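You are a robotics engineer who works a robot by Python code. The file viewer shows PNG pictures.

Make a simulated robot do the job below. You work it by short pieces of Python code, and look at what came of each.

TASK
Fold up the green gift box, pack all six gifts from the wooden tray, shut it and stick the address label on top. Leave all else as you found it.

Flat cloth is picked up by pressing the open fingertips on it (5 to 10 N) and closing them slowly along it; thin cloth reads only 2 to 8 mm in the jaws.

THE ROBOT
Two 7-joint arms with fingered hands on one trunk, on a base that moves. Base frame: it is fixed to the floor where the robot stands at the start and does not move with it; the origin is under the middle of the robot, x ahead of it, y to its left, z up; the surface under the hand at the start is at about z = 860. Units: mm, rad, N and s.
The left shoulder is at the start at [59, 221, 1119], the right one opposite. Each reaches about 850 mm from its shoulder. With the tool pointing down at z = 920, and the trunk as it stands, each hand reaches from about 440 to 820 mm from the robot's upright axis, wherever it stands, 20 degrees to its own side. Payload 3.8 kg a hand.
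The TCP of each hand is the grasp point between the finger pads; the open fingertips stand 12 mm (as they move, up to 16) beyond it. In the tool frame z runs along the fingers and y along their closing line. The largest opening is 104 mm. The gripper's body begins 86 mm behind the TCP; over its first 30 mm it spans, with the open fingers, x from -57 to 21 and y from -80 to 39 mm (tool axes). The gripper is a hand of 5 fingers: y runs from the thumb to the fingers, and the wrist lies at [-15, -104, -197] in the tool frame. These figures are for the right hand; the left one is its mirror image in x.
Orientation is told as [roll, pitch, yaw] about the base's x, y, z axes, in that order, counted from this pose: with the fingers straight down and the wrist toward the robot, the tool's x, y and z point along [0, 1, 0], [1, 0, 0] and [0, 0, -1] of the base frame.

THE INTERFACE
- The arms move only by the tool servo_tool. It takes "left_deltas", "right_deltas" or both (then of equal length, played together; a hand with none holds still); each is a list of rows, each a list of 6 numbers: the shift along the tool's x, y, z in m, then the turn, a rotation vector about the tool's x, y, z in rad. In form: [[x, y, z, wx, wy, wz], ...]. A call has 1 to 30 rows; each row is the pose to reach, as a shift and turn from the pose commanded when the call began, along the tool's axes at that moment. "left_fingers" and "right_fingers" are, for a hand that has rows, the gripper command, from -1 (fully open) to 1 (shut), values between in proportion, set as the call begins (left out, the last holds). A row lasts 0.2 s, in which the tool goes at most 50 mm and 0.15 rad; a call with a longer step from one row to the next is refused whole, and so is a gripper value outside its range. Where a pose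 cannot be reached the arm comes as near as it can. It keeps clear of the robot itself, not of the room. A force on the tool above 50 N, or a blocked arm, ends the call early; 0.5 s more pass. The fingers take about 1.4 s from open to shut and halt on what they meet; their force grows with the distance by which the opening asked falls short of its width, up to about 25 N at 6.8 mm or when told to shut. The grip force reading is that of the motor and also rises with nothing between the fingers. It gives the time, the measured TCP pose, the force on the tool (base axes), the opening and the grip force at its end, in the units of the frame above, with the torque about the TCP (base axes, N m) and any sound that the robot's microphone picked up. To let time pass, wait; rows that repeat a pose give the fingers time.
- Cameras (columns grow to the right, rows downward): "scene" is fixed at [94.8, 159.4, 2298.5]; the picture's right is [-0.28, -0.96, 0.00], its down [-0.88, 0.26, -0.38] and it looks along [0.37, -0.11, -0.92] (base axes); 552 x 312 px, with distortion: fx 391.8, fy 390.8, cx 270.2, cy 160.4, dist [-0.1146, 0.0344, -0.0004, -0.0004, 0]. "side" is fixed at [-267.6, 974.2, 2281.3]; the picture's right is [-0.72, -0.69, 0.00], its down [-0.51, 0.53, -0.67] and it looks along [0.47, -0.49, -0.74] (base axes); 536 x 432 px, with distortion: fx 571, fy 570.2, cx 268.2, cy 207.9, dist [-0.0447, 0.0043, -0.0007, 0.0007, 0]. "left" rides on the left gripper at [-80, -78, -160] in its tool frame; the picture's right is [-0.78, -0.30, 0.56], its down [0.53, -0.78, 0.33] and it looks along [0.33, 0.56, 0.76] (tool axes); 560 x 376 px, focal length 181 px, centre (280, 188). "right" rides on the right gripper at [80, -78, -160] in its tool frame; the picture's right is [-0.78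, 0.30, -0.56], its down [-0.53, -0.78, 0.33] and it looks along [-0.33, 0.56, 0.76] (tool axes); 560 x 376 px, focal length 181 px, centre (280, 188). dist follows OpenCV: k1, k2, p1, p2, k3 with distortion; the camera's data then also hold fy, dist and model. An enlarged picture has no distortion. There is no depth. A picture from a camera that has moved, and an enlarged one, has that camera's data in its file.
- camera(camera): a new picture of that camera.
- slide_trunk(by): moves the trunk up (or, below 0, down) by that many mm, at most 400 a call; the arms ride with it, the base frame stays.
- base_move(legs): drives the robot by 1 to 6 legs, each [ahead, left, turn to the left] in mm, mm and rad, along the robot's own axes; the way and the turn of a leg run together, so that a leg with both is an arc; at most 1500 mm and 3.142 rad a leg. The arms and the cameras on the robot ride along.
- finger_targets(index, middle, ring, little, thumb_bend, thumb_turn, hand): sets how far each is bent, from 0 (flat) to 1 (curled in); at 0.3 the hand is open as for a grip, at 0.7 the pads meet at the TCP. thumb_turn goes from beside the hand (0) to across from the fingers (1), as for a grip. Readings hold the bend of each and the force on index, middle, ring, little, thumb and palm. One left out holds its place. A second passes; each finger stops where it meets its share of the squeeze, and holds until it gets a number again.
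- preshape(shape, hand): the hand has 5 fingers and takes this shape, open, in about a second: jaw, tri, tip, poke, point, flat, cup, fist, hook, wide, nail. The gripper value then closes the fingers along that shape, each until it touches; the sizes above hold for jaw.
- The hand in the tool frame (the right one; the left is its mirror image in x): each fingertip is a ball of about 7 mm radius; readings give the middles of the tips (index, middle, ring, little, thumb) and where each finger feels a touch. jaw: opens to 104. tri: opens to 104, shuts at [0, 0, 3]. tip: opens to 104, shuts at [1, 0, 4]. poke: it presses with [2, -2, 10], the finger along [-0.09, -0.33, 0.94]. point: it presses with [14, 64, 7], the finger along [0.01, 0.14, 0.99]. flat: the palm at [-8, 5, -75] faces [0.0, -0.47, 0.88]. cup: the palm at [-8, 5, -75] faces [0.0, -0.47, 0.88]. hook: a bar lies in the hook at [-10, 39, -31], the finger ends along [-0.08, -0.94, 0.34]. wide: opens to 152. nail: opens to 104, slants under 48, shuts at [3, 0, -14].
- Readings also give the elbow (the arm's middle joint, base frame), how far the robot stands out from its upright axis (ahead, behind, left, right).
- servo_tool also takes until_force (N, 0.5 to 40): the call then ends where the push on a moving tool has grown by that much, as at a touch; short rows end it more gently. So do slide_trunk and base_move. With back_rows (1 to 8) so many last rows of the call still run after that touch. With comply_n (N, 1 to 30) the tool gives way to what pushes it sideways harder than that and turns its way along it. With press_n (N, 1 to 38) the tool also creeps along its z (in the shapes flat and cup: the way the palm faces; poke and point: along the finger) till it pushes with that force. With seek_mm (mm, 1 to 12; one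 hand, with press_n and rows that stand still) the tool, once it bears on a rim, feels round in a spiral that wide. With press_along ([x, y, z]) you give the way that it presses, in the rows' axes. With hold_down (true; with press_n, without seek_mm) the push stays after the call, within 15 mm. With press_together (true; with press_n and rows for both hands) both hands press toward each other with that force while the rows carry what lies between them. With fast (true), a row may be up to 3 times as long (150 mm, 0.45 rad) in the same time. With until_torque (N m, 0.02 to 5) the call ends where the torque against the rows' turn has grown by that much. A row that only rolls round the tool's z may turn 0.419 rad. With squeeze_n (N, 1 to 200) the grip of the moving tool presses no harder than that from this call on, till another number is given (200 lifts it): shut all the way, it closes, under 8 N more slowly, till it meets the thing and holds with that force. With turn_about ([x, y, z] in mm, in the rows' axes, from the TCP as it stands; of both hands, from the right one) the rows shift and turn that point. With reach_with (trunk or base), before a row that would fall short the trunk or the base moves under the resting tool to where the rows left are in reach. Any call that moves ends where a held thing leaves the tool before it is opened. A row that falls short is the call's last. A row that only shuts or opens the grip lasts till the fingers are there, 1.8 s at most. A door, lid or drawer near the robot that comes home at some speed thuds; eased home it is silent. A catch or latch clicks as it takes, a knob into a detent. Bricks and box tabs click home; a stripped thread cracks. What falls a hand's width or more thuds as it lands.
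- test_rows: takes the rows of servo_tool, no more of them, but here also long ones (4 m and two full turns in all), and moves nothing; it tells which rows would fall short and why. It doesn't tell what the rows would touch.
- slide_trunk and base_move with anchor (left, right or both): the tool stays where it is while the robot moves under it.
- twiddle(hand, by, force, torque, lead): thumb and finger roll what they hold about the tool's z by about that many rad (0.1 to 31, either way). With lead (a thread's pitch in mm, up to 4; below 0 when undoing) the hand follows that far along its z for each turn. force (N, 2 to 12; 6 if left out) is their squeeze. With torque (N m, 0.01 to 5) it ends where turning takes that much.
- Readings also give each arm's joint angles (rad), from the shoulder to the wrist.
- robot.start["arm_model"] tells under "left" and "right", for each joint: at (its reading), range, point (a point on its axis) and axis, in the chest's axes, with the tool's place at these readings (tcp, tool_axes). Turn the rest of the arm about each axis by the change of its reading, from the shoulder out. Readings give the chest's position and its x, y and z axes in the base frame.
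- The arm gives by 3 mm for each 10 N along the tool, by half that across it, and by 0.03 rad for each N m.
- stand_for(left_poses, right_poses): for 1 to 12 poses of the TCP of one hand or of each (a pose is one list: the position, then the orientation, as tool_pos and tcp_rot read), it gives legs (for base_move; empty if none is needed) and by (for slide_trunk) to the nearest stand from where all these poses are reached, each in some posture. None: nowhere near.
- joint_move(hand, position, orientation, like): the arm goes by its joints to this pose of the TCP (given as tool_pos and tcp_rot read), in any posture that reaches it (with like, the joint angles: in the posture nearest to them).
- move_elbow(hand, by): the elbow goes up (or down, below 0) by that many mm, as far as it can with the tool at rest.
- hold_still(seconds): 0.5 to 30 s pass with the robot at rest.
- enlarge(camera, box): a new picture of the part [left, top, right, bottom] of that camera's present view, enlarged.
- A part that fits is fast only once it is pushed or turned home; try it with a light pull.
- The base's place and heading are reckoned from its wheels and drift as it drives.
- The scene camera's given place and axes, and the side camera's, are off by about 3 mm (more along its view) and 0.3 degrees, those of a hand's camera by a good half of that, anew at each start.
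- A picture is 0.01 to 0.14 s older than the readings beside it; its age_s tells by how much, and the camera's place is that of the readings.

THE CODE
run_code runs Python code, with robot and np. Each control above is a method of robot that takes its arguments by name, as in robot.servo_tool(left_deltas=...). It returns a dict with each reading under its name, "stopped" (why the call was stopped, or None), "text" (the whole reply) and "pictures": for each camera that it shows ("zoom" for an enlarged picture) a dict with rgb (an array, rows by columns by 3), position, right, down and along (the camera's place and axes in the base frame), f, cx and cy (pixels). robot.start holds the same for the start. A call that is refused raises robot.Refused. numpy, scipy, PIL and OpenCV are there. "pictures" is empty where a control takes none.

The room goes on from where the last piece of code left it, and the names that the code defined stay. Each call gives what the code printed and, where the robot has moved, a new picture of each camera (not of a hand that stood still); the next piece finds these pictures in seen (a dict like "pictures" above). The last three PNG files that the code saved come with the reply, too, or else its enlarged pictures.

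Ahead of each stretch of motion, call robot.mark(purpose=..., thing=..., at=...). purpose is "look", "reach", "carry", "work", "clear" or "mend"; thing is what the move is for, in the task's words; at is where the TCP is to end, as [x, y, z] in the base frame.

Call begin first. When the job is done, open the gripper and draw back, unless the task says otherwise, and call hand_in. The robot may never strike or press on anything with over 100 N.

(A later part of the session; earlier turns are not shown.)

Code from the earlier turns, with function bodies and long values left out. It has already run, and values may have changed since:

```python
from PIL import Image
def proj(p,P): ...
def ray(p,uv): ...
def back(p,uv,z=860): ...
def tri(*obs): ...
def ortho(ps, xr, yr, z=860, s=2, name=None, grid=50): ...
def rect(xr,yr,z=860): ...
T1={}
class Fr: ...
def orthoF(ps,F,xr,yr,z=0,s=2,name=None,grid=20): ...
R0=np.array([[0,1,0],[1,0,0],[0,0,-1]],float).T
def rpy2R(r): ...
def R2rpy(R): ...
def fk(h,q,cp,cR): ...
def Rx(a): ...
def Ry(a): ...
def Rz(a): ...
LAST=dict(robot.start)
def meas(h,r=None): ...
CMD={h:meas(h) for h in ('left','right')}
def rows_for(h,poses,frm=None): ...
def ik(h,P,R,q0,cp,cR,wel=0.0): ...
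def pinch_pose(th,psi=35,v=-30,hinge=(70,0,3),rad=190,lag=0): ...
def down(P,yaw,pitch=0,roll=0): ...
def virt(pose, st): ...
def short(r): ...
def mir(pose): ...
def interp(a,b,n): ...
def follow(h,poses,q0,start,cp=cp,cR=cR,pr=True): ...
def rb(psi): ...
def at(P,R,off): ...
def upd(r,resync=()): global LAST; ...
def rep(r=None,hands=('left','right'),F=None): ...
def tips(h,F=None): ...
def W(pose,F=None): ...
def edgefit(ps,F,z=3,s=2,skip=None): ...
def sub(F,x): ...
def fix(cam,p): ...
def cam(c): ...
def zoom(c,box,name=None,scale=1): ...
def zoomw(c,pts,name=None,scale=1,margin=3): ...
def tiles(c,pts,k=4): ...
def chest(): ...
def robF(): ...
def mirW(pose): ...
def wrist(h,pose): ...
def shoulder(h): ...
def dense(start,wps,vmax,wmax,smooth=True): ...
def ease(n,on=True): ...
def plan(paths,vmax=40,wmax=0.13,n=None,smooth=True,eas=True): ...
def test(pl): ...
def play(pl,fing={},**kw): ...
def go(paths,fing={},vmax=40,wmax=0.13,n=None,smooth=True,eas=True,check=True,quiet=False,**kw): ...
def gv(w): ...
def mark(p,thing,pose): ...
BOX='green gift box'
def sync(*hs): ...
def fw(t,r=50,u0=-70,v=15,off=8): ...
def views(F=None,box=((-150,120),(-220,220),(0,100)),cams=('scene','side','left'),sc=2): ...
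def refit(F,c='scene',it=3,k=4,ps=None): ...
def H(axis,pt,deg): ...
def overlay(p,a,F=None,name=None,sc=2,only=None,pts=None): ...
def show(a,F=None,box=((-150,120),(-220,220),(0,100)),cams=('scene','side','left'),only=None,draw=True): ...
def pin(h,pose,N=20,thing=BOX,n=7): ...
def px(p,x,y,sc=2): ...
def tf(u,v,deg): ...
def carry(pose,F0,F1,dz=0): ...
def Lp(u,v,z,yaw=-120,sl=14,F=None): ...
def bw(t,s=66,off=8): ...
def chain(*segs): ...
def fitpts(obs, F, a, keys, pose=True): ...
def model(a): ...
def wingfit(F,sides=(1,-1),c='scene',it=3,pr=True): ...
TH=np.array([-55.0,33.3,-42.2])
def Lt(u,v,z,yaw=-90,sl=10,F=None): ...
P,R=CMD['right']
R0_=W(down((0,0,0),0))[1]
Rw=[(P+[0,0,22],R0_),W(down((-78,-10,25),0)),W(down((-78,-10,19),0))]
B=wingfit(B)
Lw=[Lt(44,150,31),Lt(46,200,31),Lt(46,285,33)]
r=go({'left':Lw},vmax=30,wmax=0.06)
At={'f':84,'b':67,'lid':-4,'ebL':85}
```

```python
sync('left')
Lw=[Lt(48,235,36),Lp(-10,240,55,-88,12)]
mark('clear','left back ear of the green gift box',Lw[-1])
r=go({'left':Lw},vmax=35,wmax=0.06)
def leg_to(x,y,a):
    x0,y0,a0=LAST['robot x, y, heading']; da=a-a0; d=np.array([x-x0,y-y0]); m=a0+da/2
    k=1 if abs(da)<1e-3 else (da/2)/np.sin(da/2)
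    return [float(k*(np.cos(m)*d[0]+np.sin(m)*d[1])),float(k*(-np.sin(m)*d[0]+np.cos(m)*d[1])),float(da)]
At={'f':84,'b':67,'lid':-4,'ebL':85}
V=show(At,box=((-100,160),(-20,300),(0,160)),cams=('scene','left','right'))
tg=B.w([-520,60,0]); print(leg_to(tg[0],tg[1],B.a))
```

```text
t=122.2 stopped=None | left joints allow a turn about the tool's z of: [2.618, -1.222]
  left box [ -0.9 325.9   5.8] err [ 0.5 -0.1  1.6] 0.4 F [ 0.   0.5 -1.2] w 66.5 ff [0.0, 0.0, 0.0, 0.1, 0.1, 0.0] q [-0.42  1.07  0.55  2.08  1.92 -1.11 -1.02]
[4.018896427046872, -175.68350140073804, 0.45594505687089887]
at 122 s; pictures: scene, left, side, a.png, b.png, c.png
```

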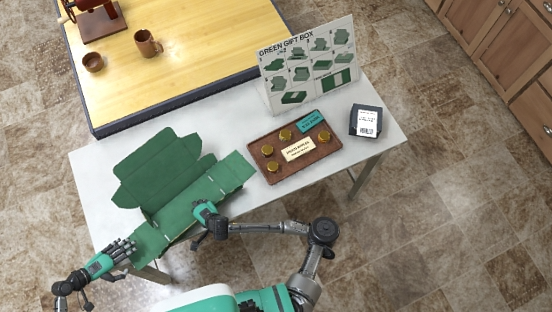

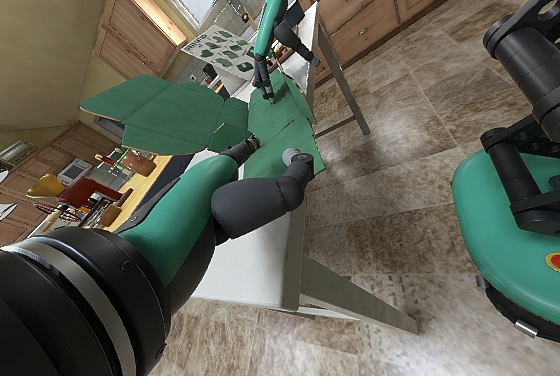

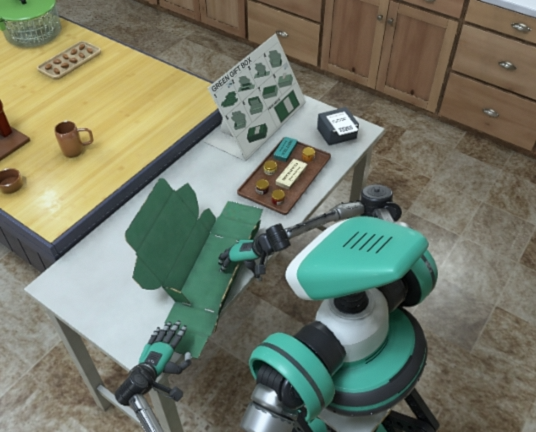

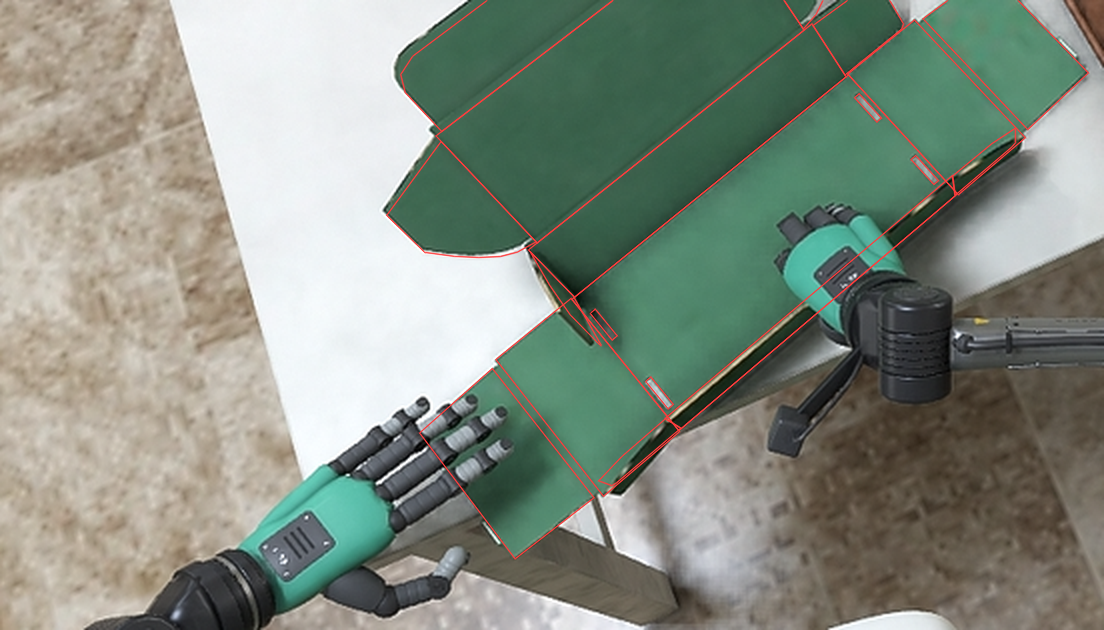

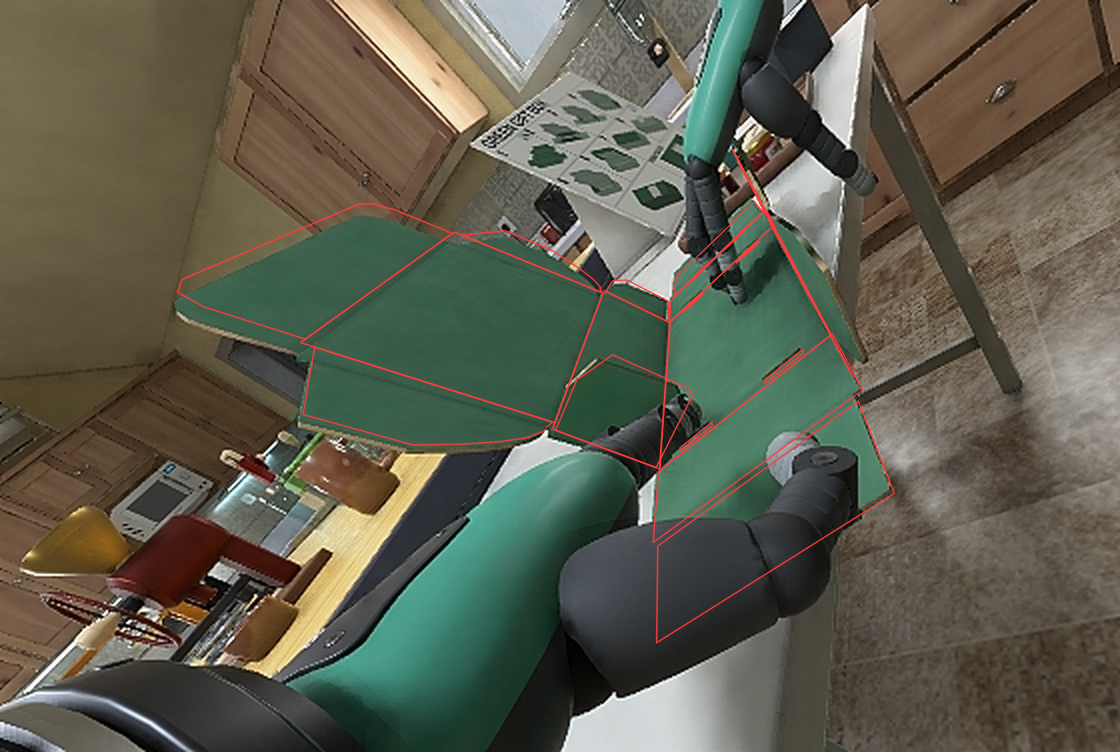

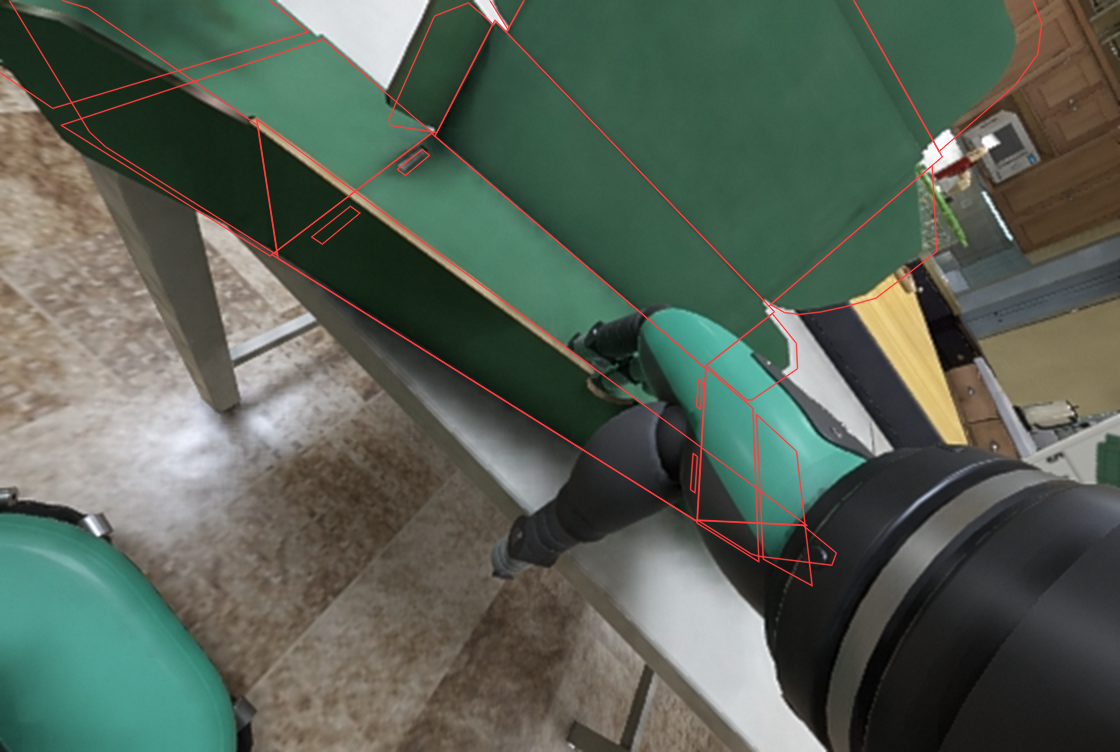

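```python
print(LAST['text'])
At=dict(f=84,b=67,lid=-4,efL=-9,efR=-9,ebL=78)
S=show(At,B,box=((-200,260),(-330,330),(0,200)),cams=('scene','side','left'))
```

```text
t: 122.2
left_tool_pos: [421.3, 633.5, 865.8]
left_tcp_rot: [0.002, -0.285, -1.074]
left_ft_force: [-0.2, 0.5, -1.2]
left_ft_torque: [0.0, 0.01, 0.0]
left_grip_width: 66.5
left_grip_force: 0.1
left_shape: fingers
left_bend: [0.0, 0.0, 0.0, 0.0, 0.94, 0.26]
left_finger forces: [0.0, 0.0, 0.0, 0.1, 0.1, 0.0]
left_fingertips: [[-12.6, 96.9, -26.0], [11.4, 107.1, -20.1], [33.4, 97.6, -24.6], [55.2, 74.9, -35.1], [-48.3, 27.5, -42.1]]
left_joint angles: [-0.424, 1.072, 0.55, 2.075, 1.92, -1.107, -1.021]
left_elbow: [36.6, 818.5, 1001.2]
right_tool_pos: [498.7, 295.6, 871.3]
right_tcp_rot: [-0.005, -0.037, 0.466]
right_ft_force: [-5.8, -4.1, 18.2]
right_still pressing with: 19
right_ft_torque: [0.35, -1.04, -0.1]
right_grip_width: 102.2
right_grip_force: 0.2
right_shape: jaw
right_bend: [0.31, 0.3, 0.3, 0.3, 0.3, 0.97]
right_finger forces: [0.0, 18.7, 0.1, 0.0, 0.1, 0.1]
right_fingertips: [[5.9, 57.5, 3.0], [-11.8, 59.8, 3.2], [-26.1, 59.5, -0.9], [-42.5, 57.1, -20.3], [0.4, -60.3, 2.0]]
right_touch: [-, [-8.6, 63.0, 10.7], -, -, -]
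right_joint angles: [1.339, 0.801, -1.34, 2.166, 0.771, -1.236, 0.925]
right_elbow: [303.2, -76.8, 1041.0]
left joints allow a turn about the tool's z of: [2.618, -1.222]
trunk travel left (down, up): [-200.0, 256.0]
robot x, y, heading: [30.3, 333.4, 0.004]
stands out: [548.0, 334.0, 554.0, 474.0]
chest position: [47.9, 330.6, 1127.3]
chest axes: [[0.9858, 0.0073, -0.1676], [-0.0074, 1.0, 0.0004], [0.1676, 0.0008, 0.9858]]
at 122 s; pictures: a.png, b.png, c.png
```

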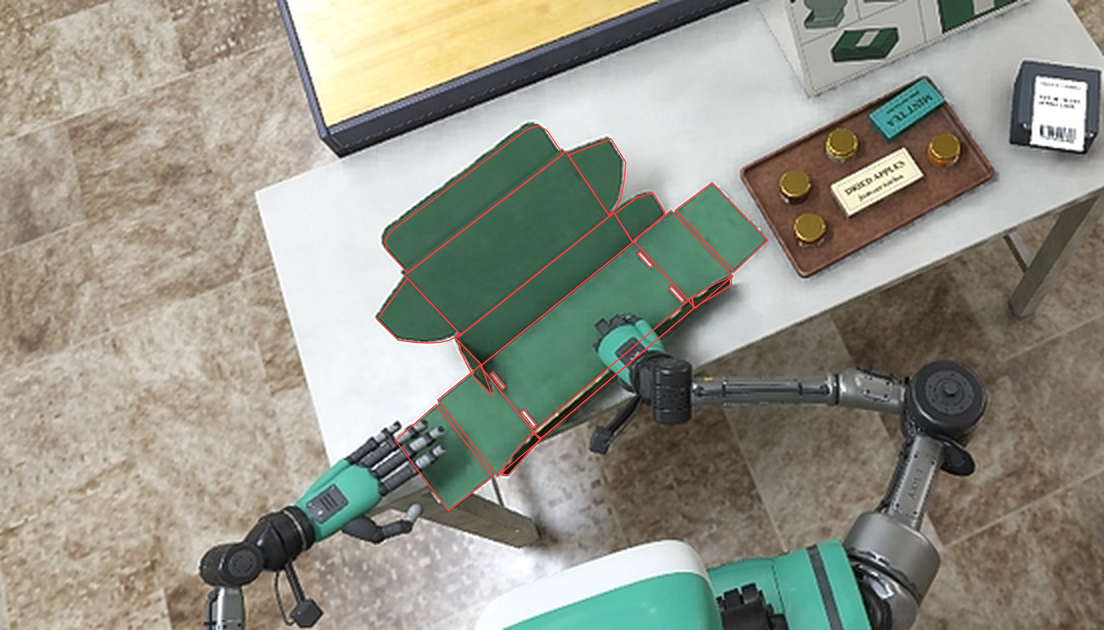

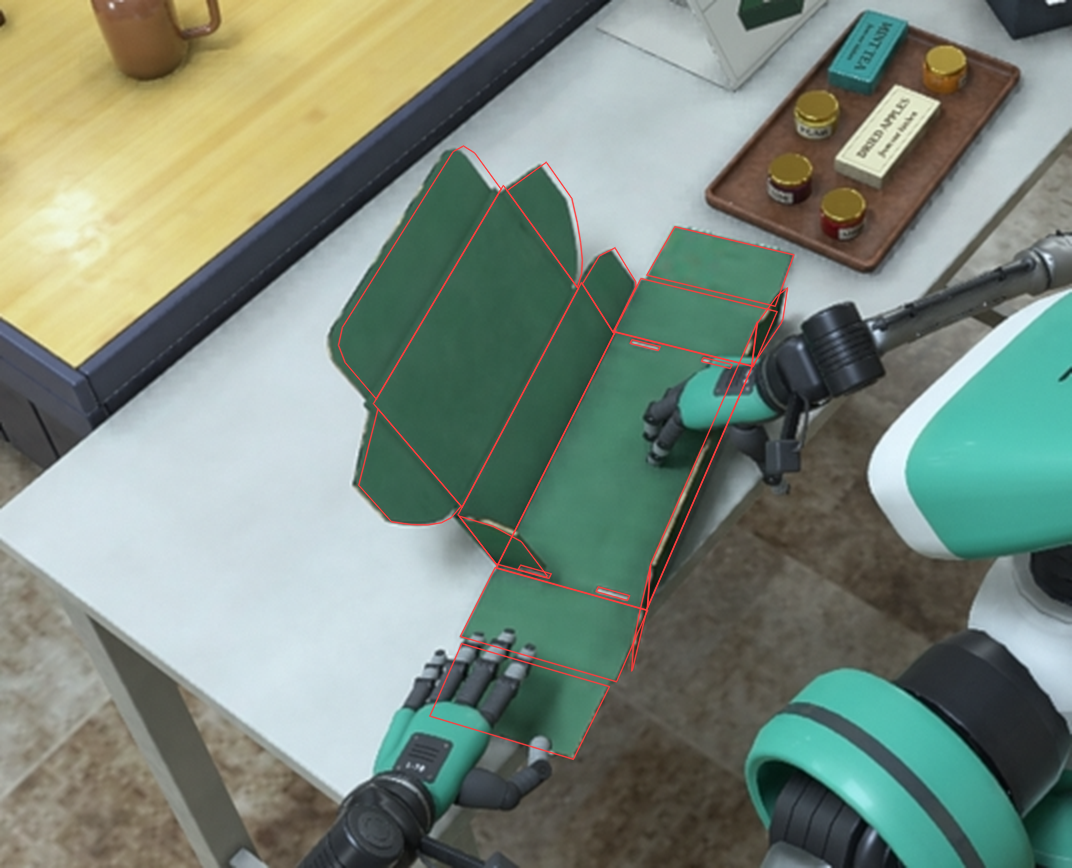

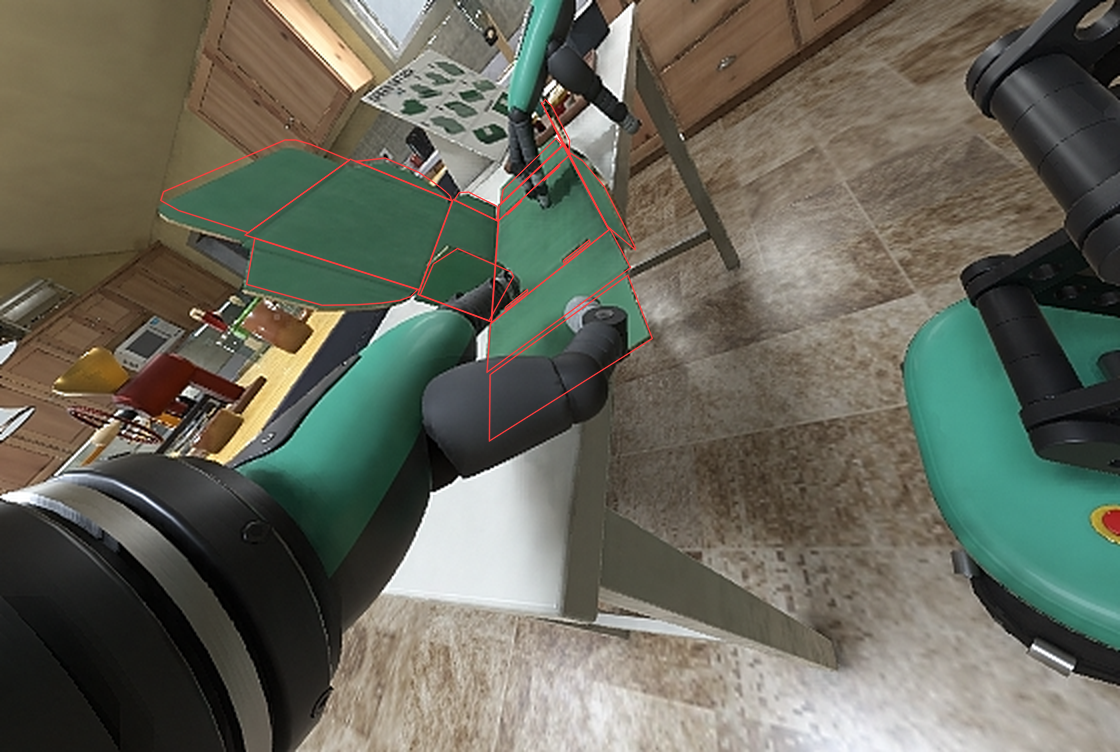

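```python
p=zoomw('scene',[[850,-60,860],[850,-520,860],[1000,-60,1150],[1000,-520,1150]],'a.png',2)
p2=zoomw('side',[[850,-60,860],[850,-520,860],[1000,-60,1150],[1000,-520,1150]],'b.png',2)
Image.fromarray(cam('right')['rgb']).resize((1120,752),Image.LANCZOS).save('c.png')
print([k for k in T1])
```

```text
['scene', 'scene2', 'side2', 'right2']
at 122 s; pictures: a.png, b.png, c.png
```

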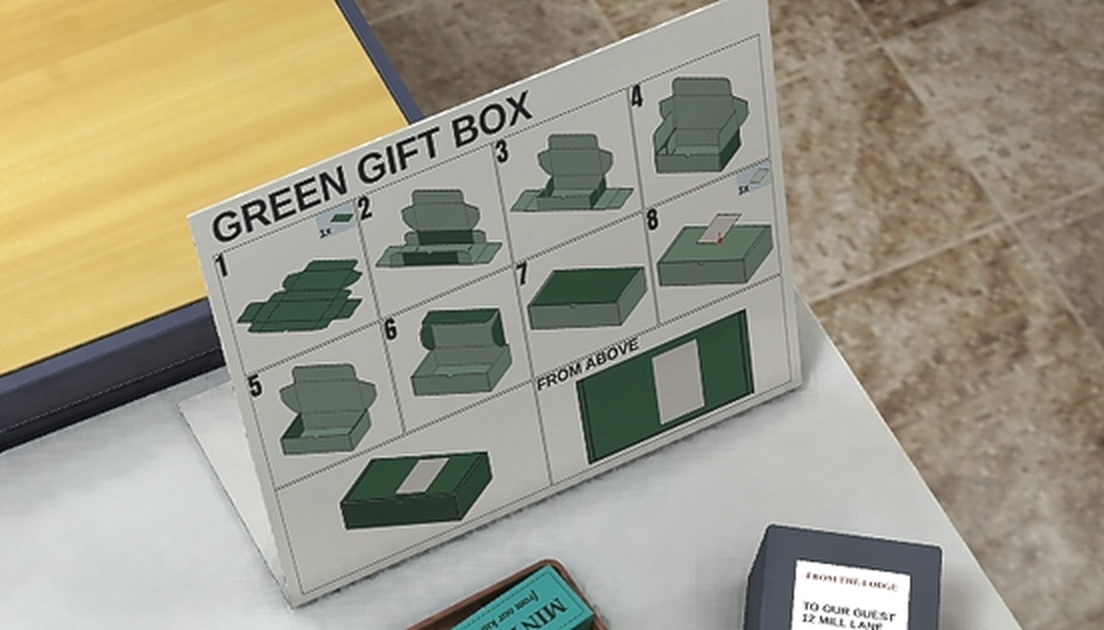

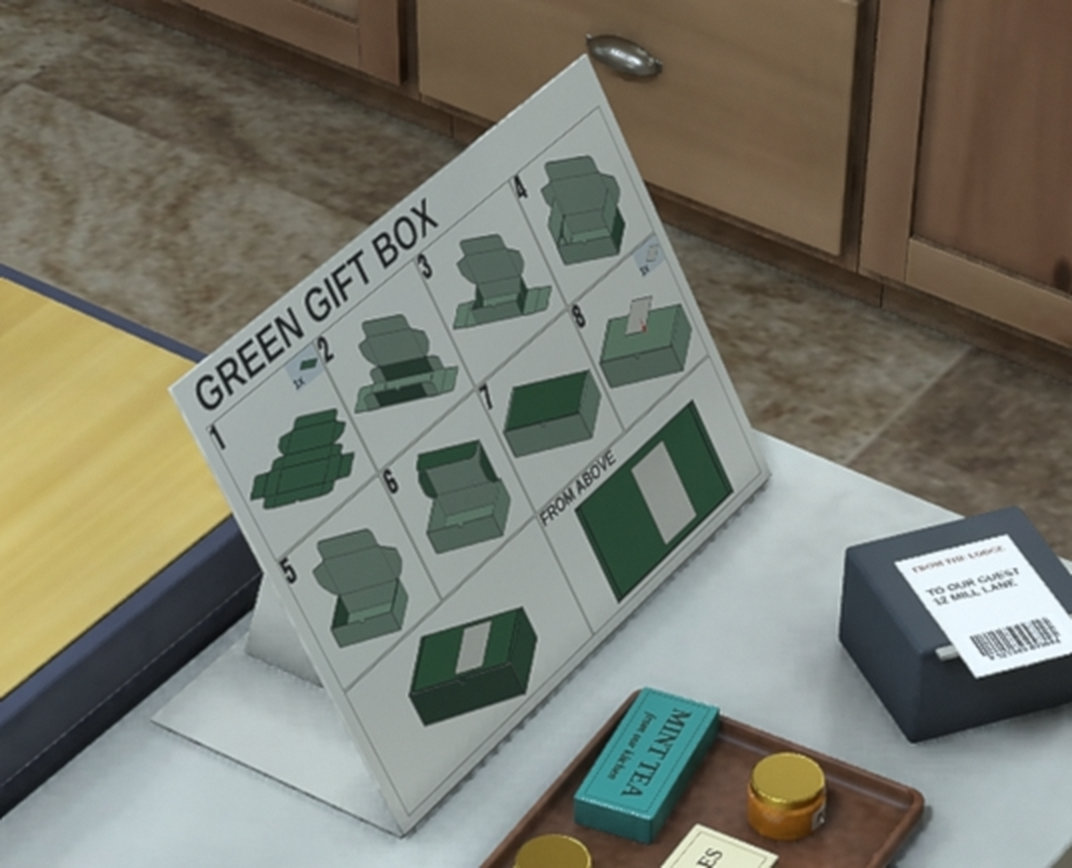

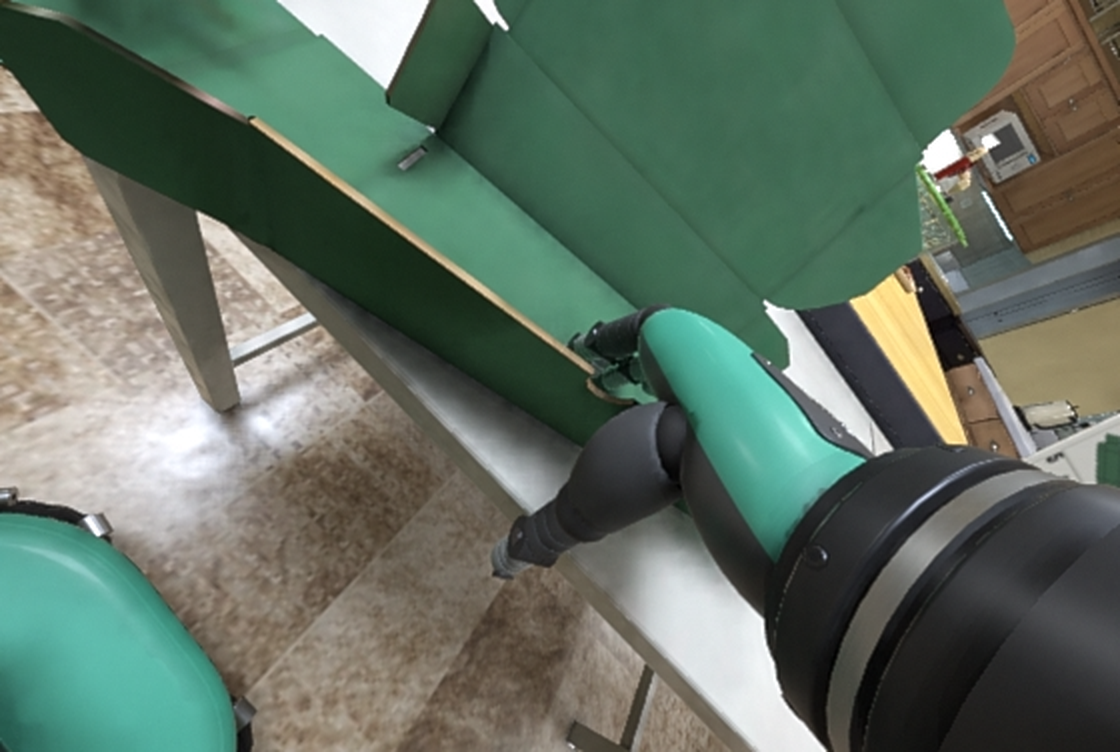

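```python
leg=leg_to(*B.w([-520,60,0])[:2],B.a); print(leg)
mark('reach',BOX,CMD['left'])
r=upd(robot.base_move(legs=[leg],anchor='both')); rep(r); print(LAST['robot x, y, heading'], LAST['chest position'])
print(r['text'][:400])
Bn=wingfit(B,(1,-1))
```

```text
[4.018896427046872, -175.68350140073804, 0.45594505687089887]
t=126.6 stopped=None
  left box [ -2.1 328.1   6.5] err [-0.7  2.1  2.3] 0.4 F [0.4 0.3 1.4] w 66.6 ff [0.0, 0.0, 0.1, 0.0, 0.0, 0.1] q [ 0.85  0.87 -0.47  1.35  1.88 -1.56 -1.33]
  right box [-81.5 -11.1  11.4] err [-0.2  0.1  6.4] 2.6 F [-5.3 -4.5 19.8] w 102.0 ff [0.0, 19.7, 0.1, 0.0, 0.1, 0.1] q [ 1.29  0.78 -1.34  2.31  0.59 -1.62  1.4 ]
[74.1, 161.4, 0.467] [89.2, 171.7, 1125.5]
t: 126.6
left_tool_pos: [419.3, 634.9, 866.5]
left_tcp_rot: [0.005, -0.279, -1.072]
left_ft_force: [0.2, 0.4, 1.4]
left_ft_torque: [0.0, 0.0, 0.0]
left_grip_width: 66.6
left_grip_force: 0.0
left_shape: fingers
left_bend: [0.0, 0.0, 0.0, 0.0, 0.93, 0.26]
left_finger forces: [0.0, 0.0, 0.1, 0.0, 0.0, 0.1]
left_fingertips: [[-12.6, 96.9, -26.0], [11.4, 107.1, -20.1], [33.4, 97.6, -24.6], [55.2, 74.9,
wingfit [ 4.7 -1.   0. ] 18.47 104 0.25
at 127 s; pictures: scene, side, 550_zoom.png, 551_zoom.png, 552_zoom.png
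```

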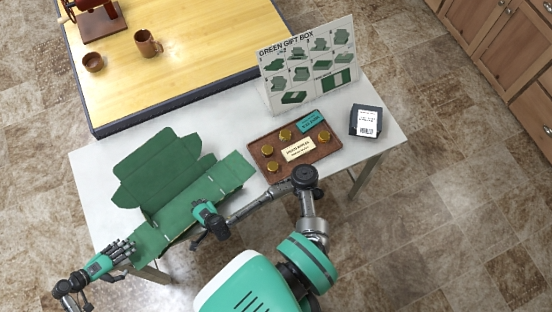

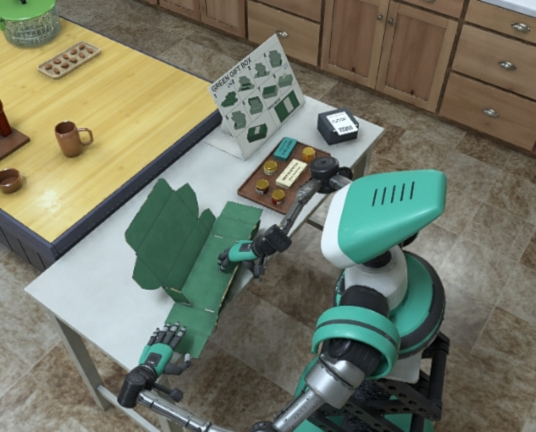

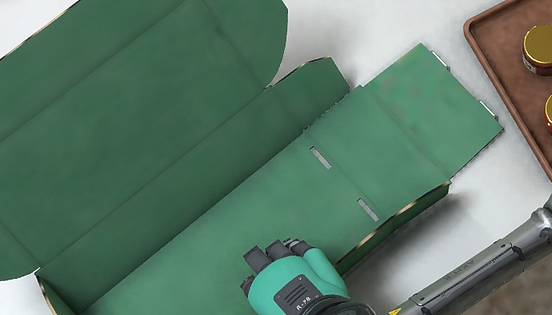

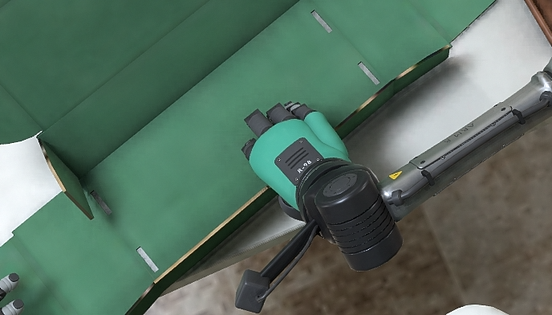

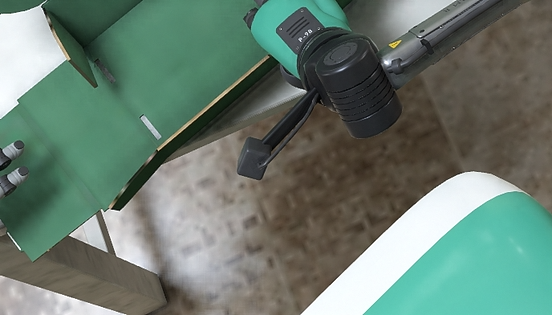

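```python
B=Bn; B2=B; sync('left')
At=dict(f=84,b=67,lid=-4,efL=-9,efR=-9,ebL=78)
pl_=zoomw('left',B.w([[u,v,z] for u in(-90,90) for v in (-100,290) for z in (0,70)]))
overlay(pl_,At,B,'a.png')
pr_=zoomw('right',B.w([[u,v,z] for u in(-90,90) for v in (20,220) for z in (0,70)]))
overlay(pr_,At,B,'b.png')
print(LAST['text'][-900:])
```

```text
elbow: [62.2, 646.9, 985.7]
right_tool_pos: [498.7, 295.7, 871.4]
right_tcp_rot: [-0.005, -0.044, 0.455]
right_ft_force: [-2.7, -6.4, 19.8]
right_still pressing with: 19
right_ft_torque: [0.34, -1.18, -0.34]
right_grip_width: 102.0
right_grip_force: 0.1
right_shape: jaw
right_bend: [0.31, 0.3, 0.3, 0.3, 0.3, 0.97]
right_finger forces: [0.0, 19.7, 0.1, 0.0, 0.1, 0.1]
right_fingertips: [[5.9, 57.5, 3.0], [-11.0, 60.2, 4.1], [-26.1, 59.5, -0.9], [-42.5, 57.1, -20.3], [0.4, -60.3, 2.0]]
right_touch: [-, [-9.4, 63.3, 11.3], -, -, -]
right_joint angles: [1.286, 0.784, -1.335, 2.309, 0.586, -1.623, 1.405]
right_elbow: [496.6, -82.0, 1023.8]
trunk travel left (down, up): [-200.0, 256.0]
robot x, y, heading: [74.1, 161.4, 0.467]
stands out: [584.0, 370.0, 506.0, 464.0]
chest position: [89.2, 171.7, 1125.5]
chest axes: [[0.8808, 0.4423, -0.169], [-0.4488, 0.8937, 0.0001], [0.1511, 0.0758, 0.9856]]
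at 127 s; pictures: a.png, b.png
```

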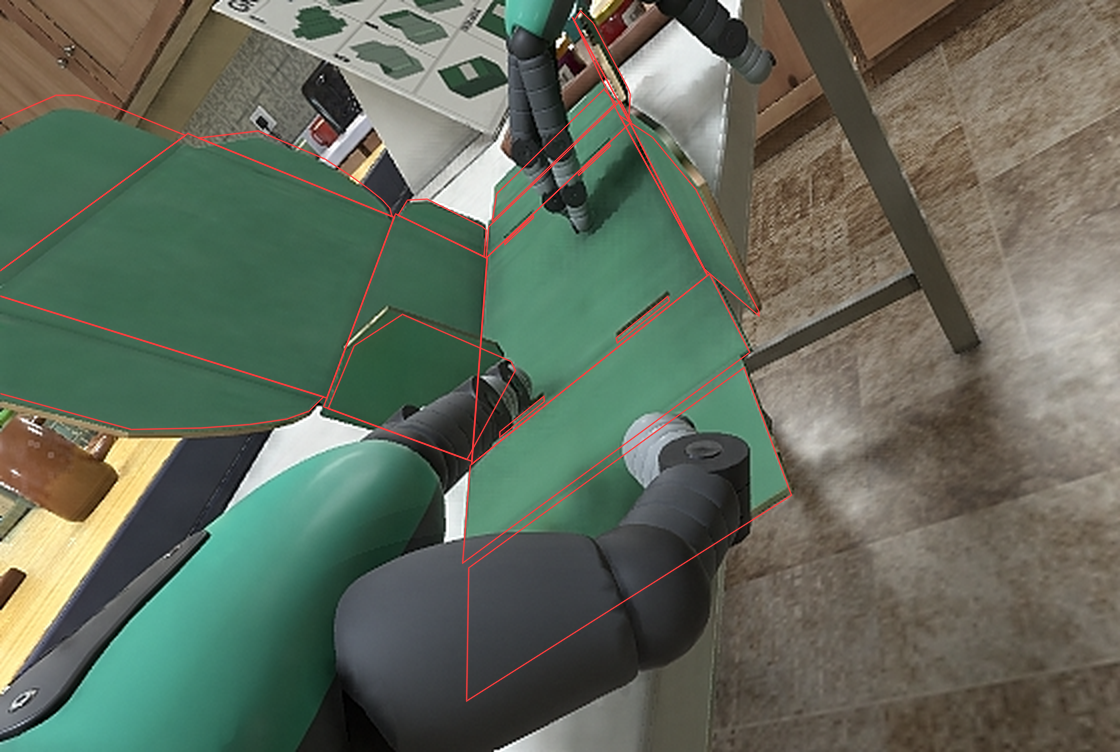

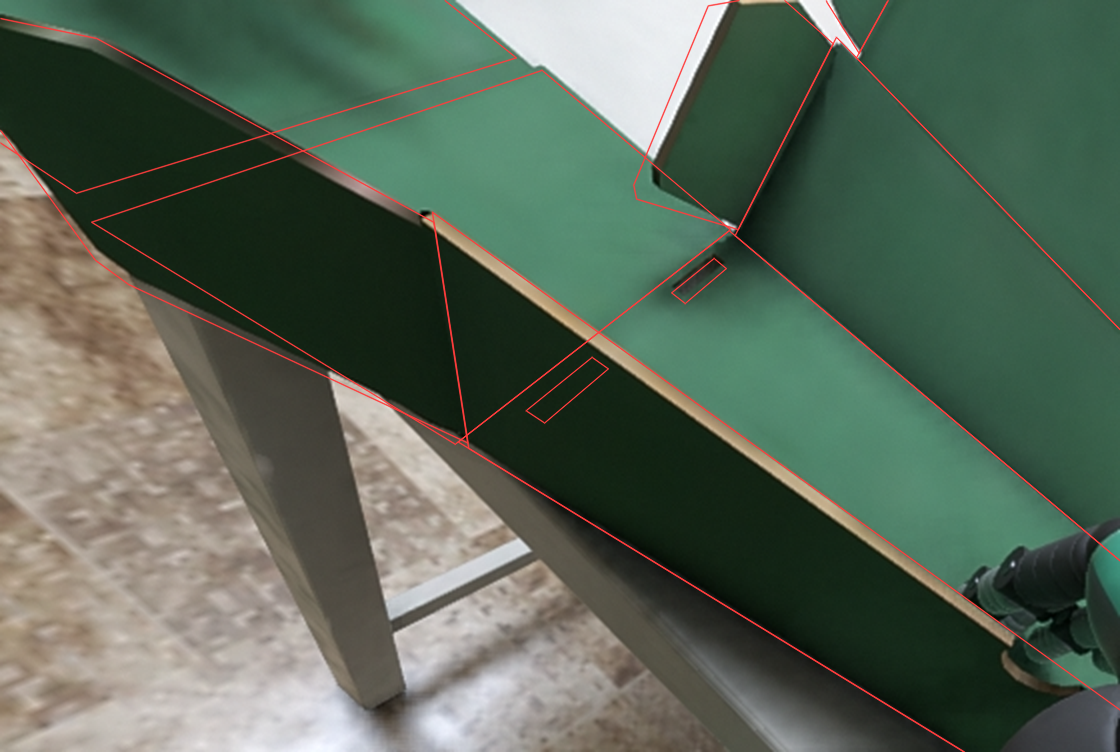

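```python
def Rflat(yaw,sl,roll=0): return Rz(yaw)@Ry(sl)@Rx(roll)@Ry(-28)@R0
print(np.abs(Rflat(-60,12)-down((0,0,0),-60,16)[1]).max())
FT=np.array(LAST['left_fingertips'])
def Lq(u,v,z,yaw,sl=14,roll=0,k=0): return W(at((u,v,z),Rflat(yaw,sl,roll),FT[k]),B)
def tp(pose,T=None): return B.l((FT if T is None else T)@pose[1].T+pose[0])
earL=[Lq(-70,232,48,-72,14,4),Lq(-112,212,41,-60,15,10),Lq(-119,186,38,-56,16,14),Lq(-95,180,37,-56,16,15),Lq(-68,168,37,-58,16,15),Lq(-48,146,37,-64,16,15),Lq(-40,122,37,-68,16,15),Lq(-42,97,37,-70,16,15)]
outL=[Lq(-42,130,37,-70,16,15),Lq(-46,168,37,-68,15,12),Lq(-80,232,34,-56,10,5),Lq(-110,268,18,-46,6,0)]
for p_ in earL+outL: print(tp(p_).round(0).tolist(), round(np.linalg.norm(wrist('left',p_)-shoulder('left'))))
pl=chain(({'left':earL},dict(vmax=22)),({'left':outL},dict(vmax=35)))
print(len(pl['left']),test(pl))
```

```text
3.3306690738754696e-16
[[-70.0, 232.0, 48.0], [-44.0, 228.0, 46.0], [-26.0, 244.0, 50.0], [-12.0, 274.0, 56.0], [-125.0, 290.0, 44.0]] 402
[[-112.0, 212.0, 41.0], [-85.0, 213.0, 42.0], [-71.0, 232.0, 48.0], [-64.0, 263.0, 56.0], [-176.0, 259.0, 35.0]] 305
[[-119.0, 186.0, 38.0], [-92.0, 188.0, 40.0], [-80.0, 208.0, 47.0], [-75.0, 239.0, 58.0], [-185.0, 230.0, 32.0]] 268
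[[-95.0, 180.0, 37.0], [-68.0, 182.0, 39.0], [-56.0, 201.0, 47.0], [-51.0, 232.0, 58.0], [-161.0, 224.0, 30.0]] 286
[[-68.0, 168.0, 37.0], [-41.0, 169.0, 39.0], [-28.0, 188.0, 47.0], [-22.0, 219.0, 58.0], [-132.0, 215.0, 30.0]] 314
[[-48.0, 146.0, 37.0], [-21.0, 145.0, 39.0], [-6.0, 162.0, 47.0], [3.0, 192.0, 58.0], [-107.0, 199.0, 30.0]] 350
[[-40.0, 122.0, 37.0], [-14.0, 119.0, 39.0], [3.0, 135.0, 47.0], [14.0, 164.0, 58.0], [-95.0, 179.0, 30.0]] 368
[[-42.0, 97.0, 37.0], [-16.0, 93.0, 39.0], [1.0, 108.0, 47.0], [14.0, 137.0, 58.0], [-95.0, 156.0, 30.0]] 370
[[-42.0, 130.0, 37.0], [-16.0, 126.0, 39.0], [1.0, 141.0, 47.0], [14.0, 170.0, 58.0], [-95.0, 189.0, 30.0]] 375
[[-46.0, 168.0, 37.0], [-19.0, 165.0, 38.0], [-3.0, 182.0, 45.0], [9.0, 211.0, 55.0], [-102.0, 224.0, 30.0]] 377
[[-80.0, 232.0, 34.0], [-54.0, 236.0, 34.0], [-41.0, 256.0, 37.0], [-37.0, 289.0, 42.0], [-148.0, 272.0, 25.0]] 339
[[-110.0, 268.0, 18.0], [-85.0, 276.0, 16.0], [-76.0, 299.0, 17.0], [-78.0, 332.0, 18.0], [-185.0, 294.0, 7.0]] 317
24 True
at 127 s; pictures: scene, side
```

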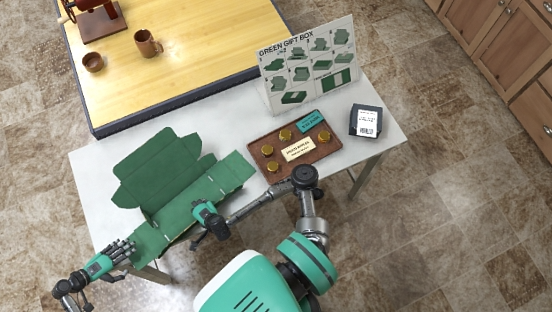

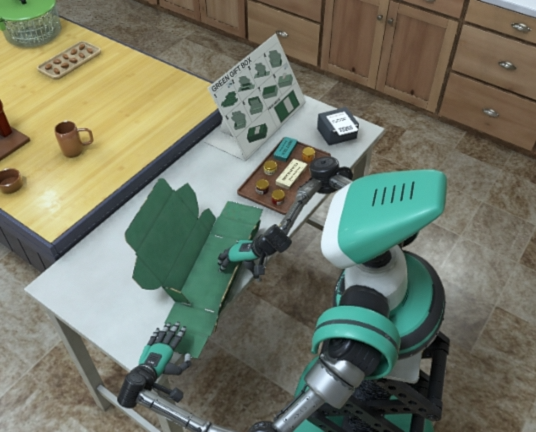

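```python
earL[1]=Lq(-113,216,41,-60,15,10); earL[2]=Lq(-120,191,38,-56,16,14); earL[3]=Lq(-95,183,37,-56,16,15)
pl=plan({'left':earL},vmax=22)
ix=[i for i,p_ in enumerate(pl['left']) if tp(p_)[0][1]<200][0]
mark('work',BOX,earL[-1])
r=play(pl); rep(r); print(tips('left').round(0).tolist())
At['efL']=148; At['ebL']=84
S=show(At,B,box=((-110,110),(40,260),(0,80)),cams=('scene','side','left'))
```

```text
t=130.4 stopped=None | left joints allow a turn about the tool's z of: [1.92, -0.698]
  left box [-42.3 189.   -4.6] err [ 1.7 -0.8 -1.4] 0.3 F [1.4 0.2 0.1] w 66.5 ff [0.6, 0.0, 0.0, 0.0, 0.0, 0.0] q [-0.9   2.09  0.7   2.07  2.15 -0.26 -0.99]
  right box [-79.3 -11.8  11.1] err [ 2.8 -0.4  6.1] 2.5 F [-2.9 -4.3 19.4] w 102.0 ff [0.0, 19.4, 0.0, 0.1, 0.1, 0.0] q [ 1.29  0.78 -1.33  2.31  0.59 -1.62  1.4 ]
[[-38.0, 96.0, 35.0], [-15.0, 93.0, 38.0], [4.0, 108.0, 46.0], [16.0, 136.0, 57.0], [-93.0, 155.0, 29.0]]
at 130 s; pictures: scene, left, side, a.png, b.png, c.png
```

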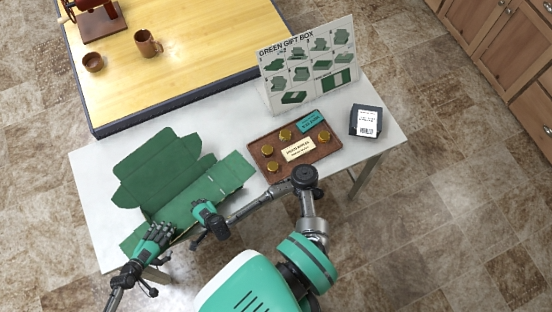

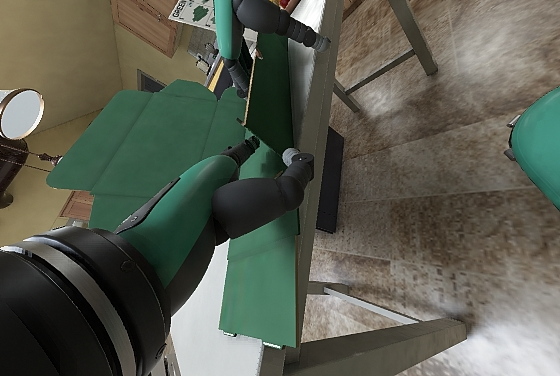

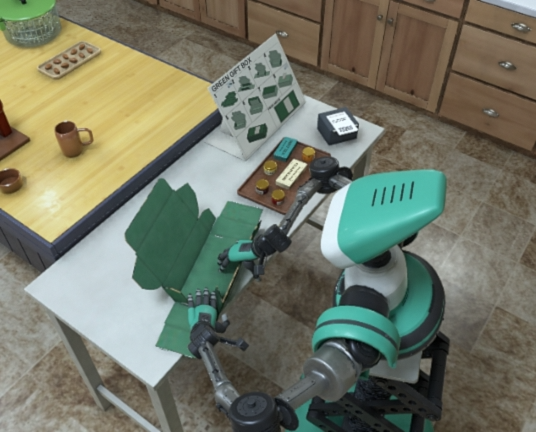

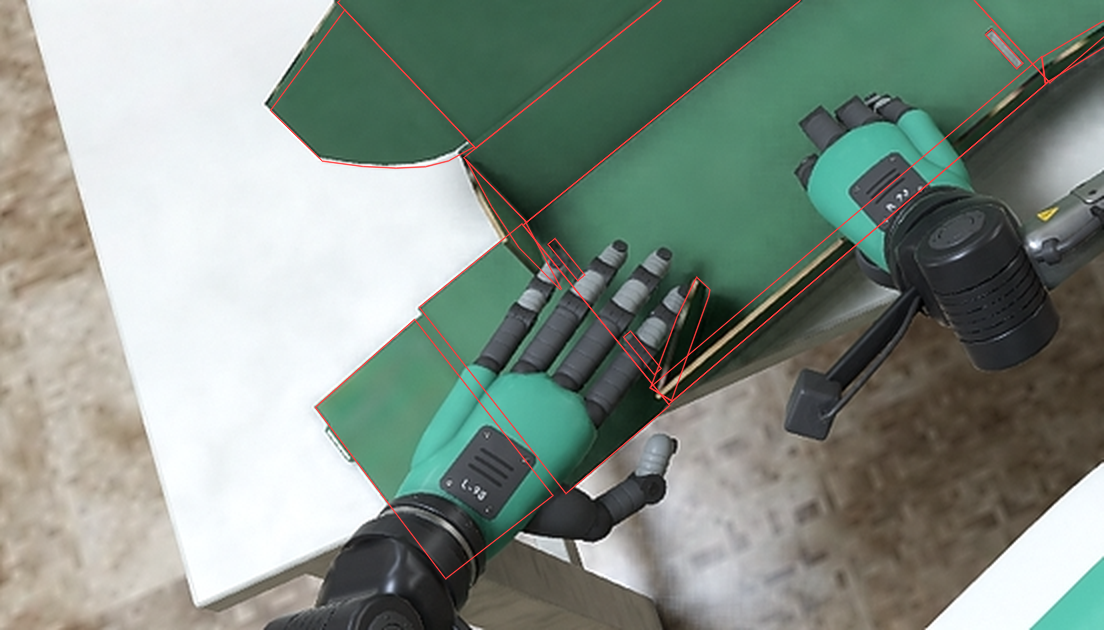

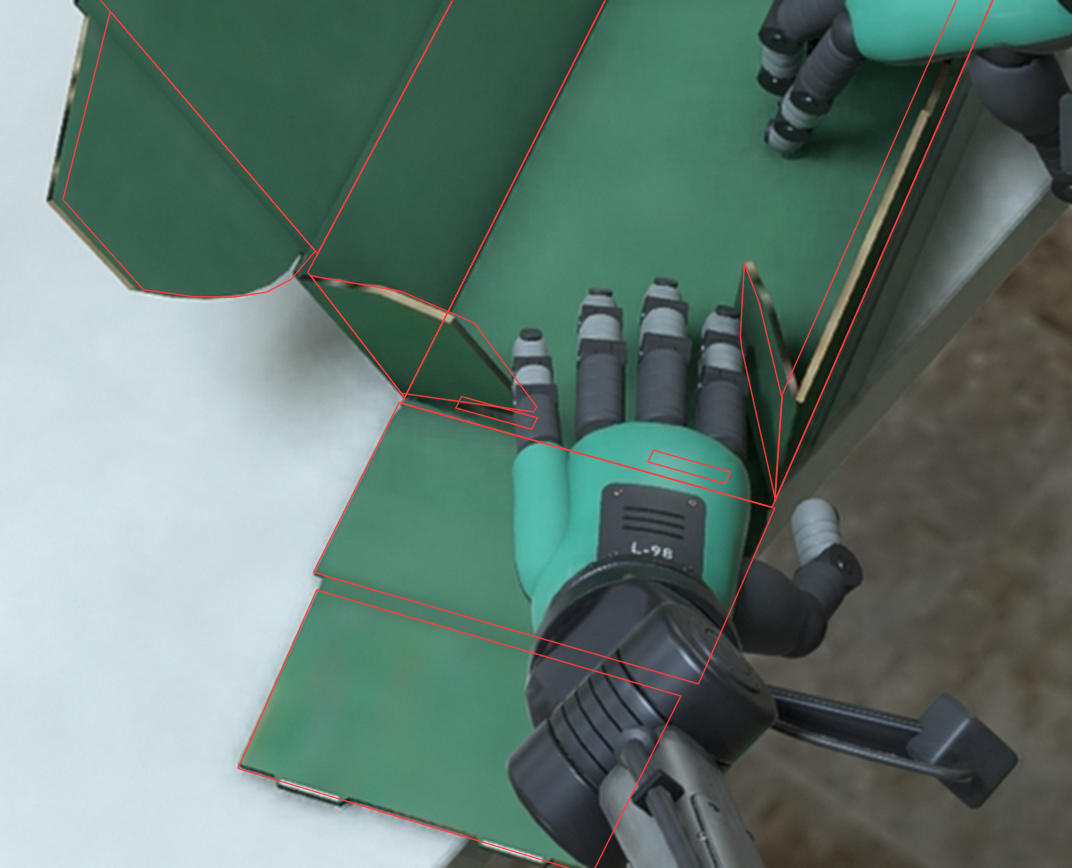

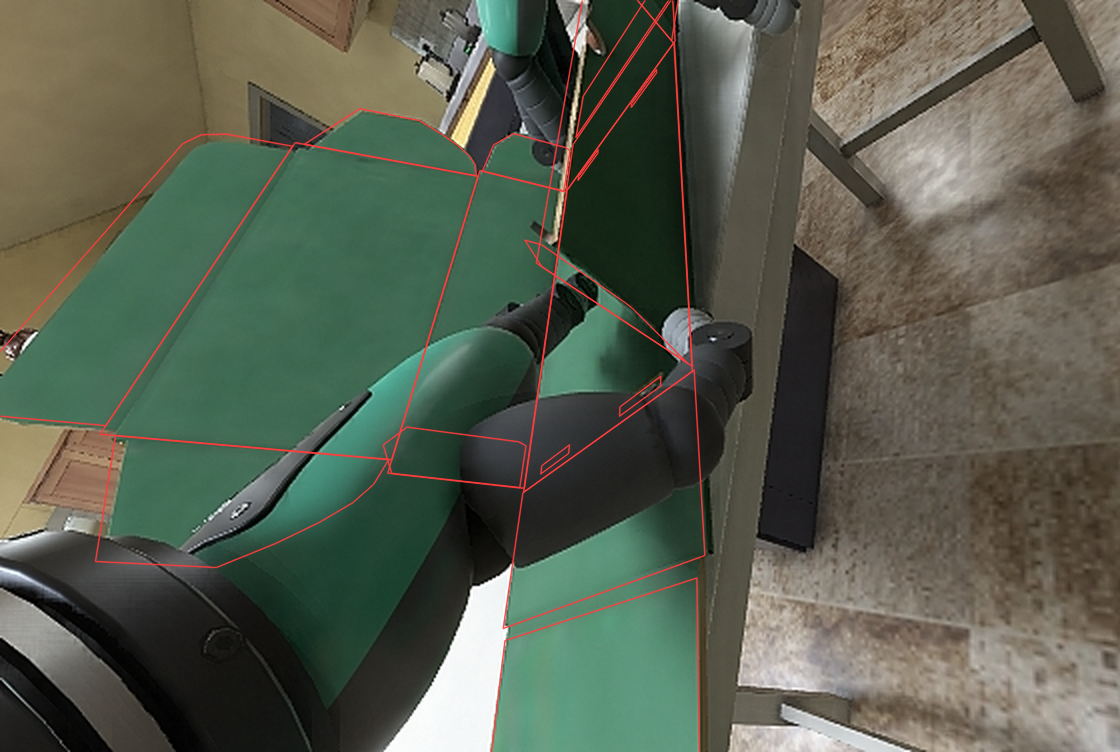

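```python
under=[Lq(-88,279,-6,-46,4,0,1),Lq(-72,266,-14,-46,3,0,1),Lq(-52,247,-14,-46,3,0,1)]
lift=[Lq(-52,247,18,-48,4,0,1),Lq(-40,236,56,-64,6,0,1),Lq(-24,203,93,-82,9,0,1),Lq(-17,151,113,-90,12,0,1)]
for p_ in under+lift:
    T=tp(p_); print(T.round(0).tolist(), 'edge gap',(((-113.5+0.334*T[:,1])-T[:,0])*0.948-7).round(0))
pl=chain(({'left':outL+under[:1]},dict(vmax=32)),({'left':under[1:]},dict(vmax=25)),({'left':lift},dict(vmax=25)))
print(len(pl['left']),test(pl))
mark('reach',BOX,under[0])
r=go({'left':outL+under[:1]},vmax=32); print(tips('left').round(0).tolist())
At['efL']=80
S=show(At,B,box=((-130,110),(80,330),(0,80)),cams=('scene','side','left'))
```

```text
[[-113.0, 271.0, -5.0], [-88.0, 279.0, -6.0], [-79.0, 302.0, -6.0], [-81.0, 335.0, -5.0], [-188.0, 296.0, -18.0]] edge gap [ 79.  57.  56.  68. 157.]
[[-97.0, 258.0, -13.0], [-72.0, 266.0, -14.0], [-63.0, 289.0, -14.0], [-65.0, 322.0, -14.0], [-172.0, 283.0, -28.0]] edge gap [ 59.  38.  37.  49. 138.]
[[-77.0, 239.0, -13.0], [-52.0, 247.0, -14.0], [-43.0, 270.0, -14.0], [-45.0, 303.0, -14.0], [-152.0, 264.0, -28.0]] edge gap [ 34.  13.  12.  24. 113.]
[[-78.0, 240.0, 19.0], [-52.0, 247.0, 18.0], [-43.0, 270.0, 18.0], [-43.0, 303.0, 19.0], [-151.0, 268.0, 6.0]] edge gap [ 35.  13.  11.  22. 113.]
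[[-67.0, 236.0, 58.0], [-40.0, 236.0, 56.0], [-25.0, 255.0, 57.0], [-16.0, 287.0, 58.0], [-130.0, 284.0, 47.0]] edge gap [ 23.  -2. -10.  -8.  98.]
[[-49.0, 211.0, 95.0], [-24.0, 203.0, 93.0], [-4.0, 216.0, 94.0], [14.0, 244.0, 97.0], [-95.0, 276.0, 88.0]] edge gap [ -1. -28. -43. -51.  63.]
[[-41.0, 162.0, 116.0], [-17.0, 151.0, 113.0], [5.0, 161.0, 115.0], [27.0, 186.0, 119.0], [-77.0, 234.0, 112.0]] edge gap [-24. -51. -68. -81.  32.]
22 True
t=132.7 stopped=None | left joints allow a turn about the tool's z of: [2.967, -0.349]
  left box [-157.9  335.5  -70.4] err [ 0.6 -0.1 -2.5] 0.3 F [0.4 0.7 0. ] w 66.2 ff [0.0, 0.0, 0.1, 0.1, 0.0, 0.1] q [-0.78  0.91  0.51  2.2   1.88 -0.63 -1.13]
[[-112.0, 272.0, -7.0], [-89.0, 279.0, -8.0], [-79.0, 302.0, -8.0], [-81.0, 335.0, -8.0], [-187.0, 296.0, -21.0]]
at 133 s; pictures: scene, left, side, a.png, b.png, c.png
```

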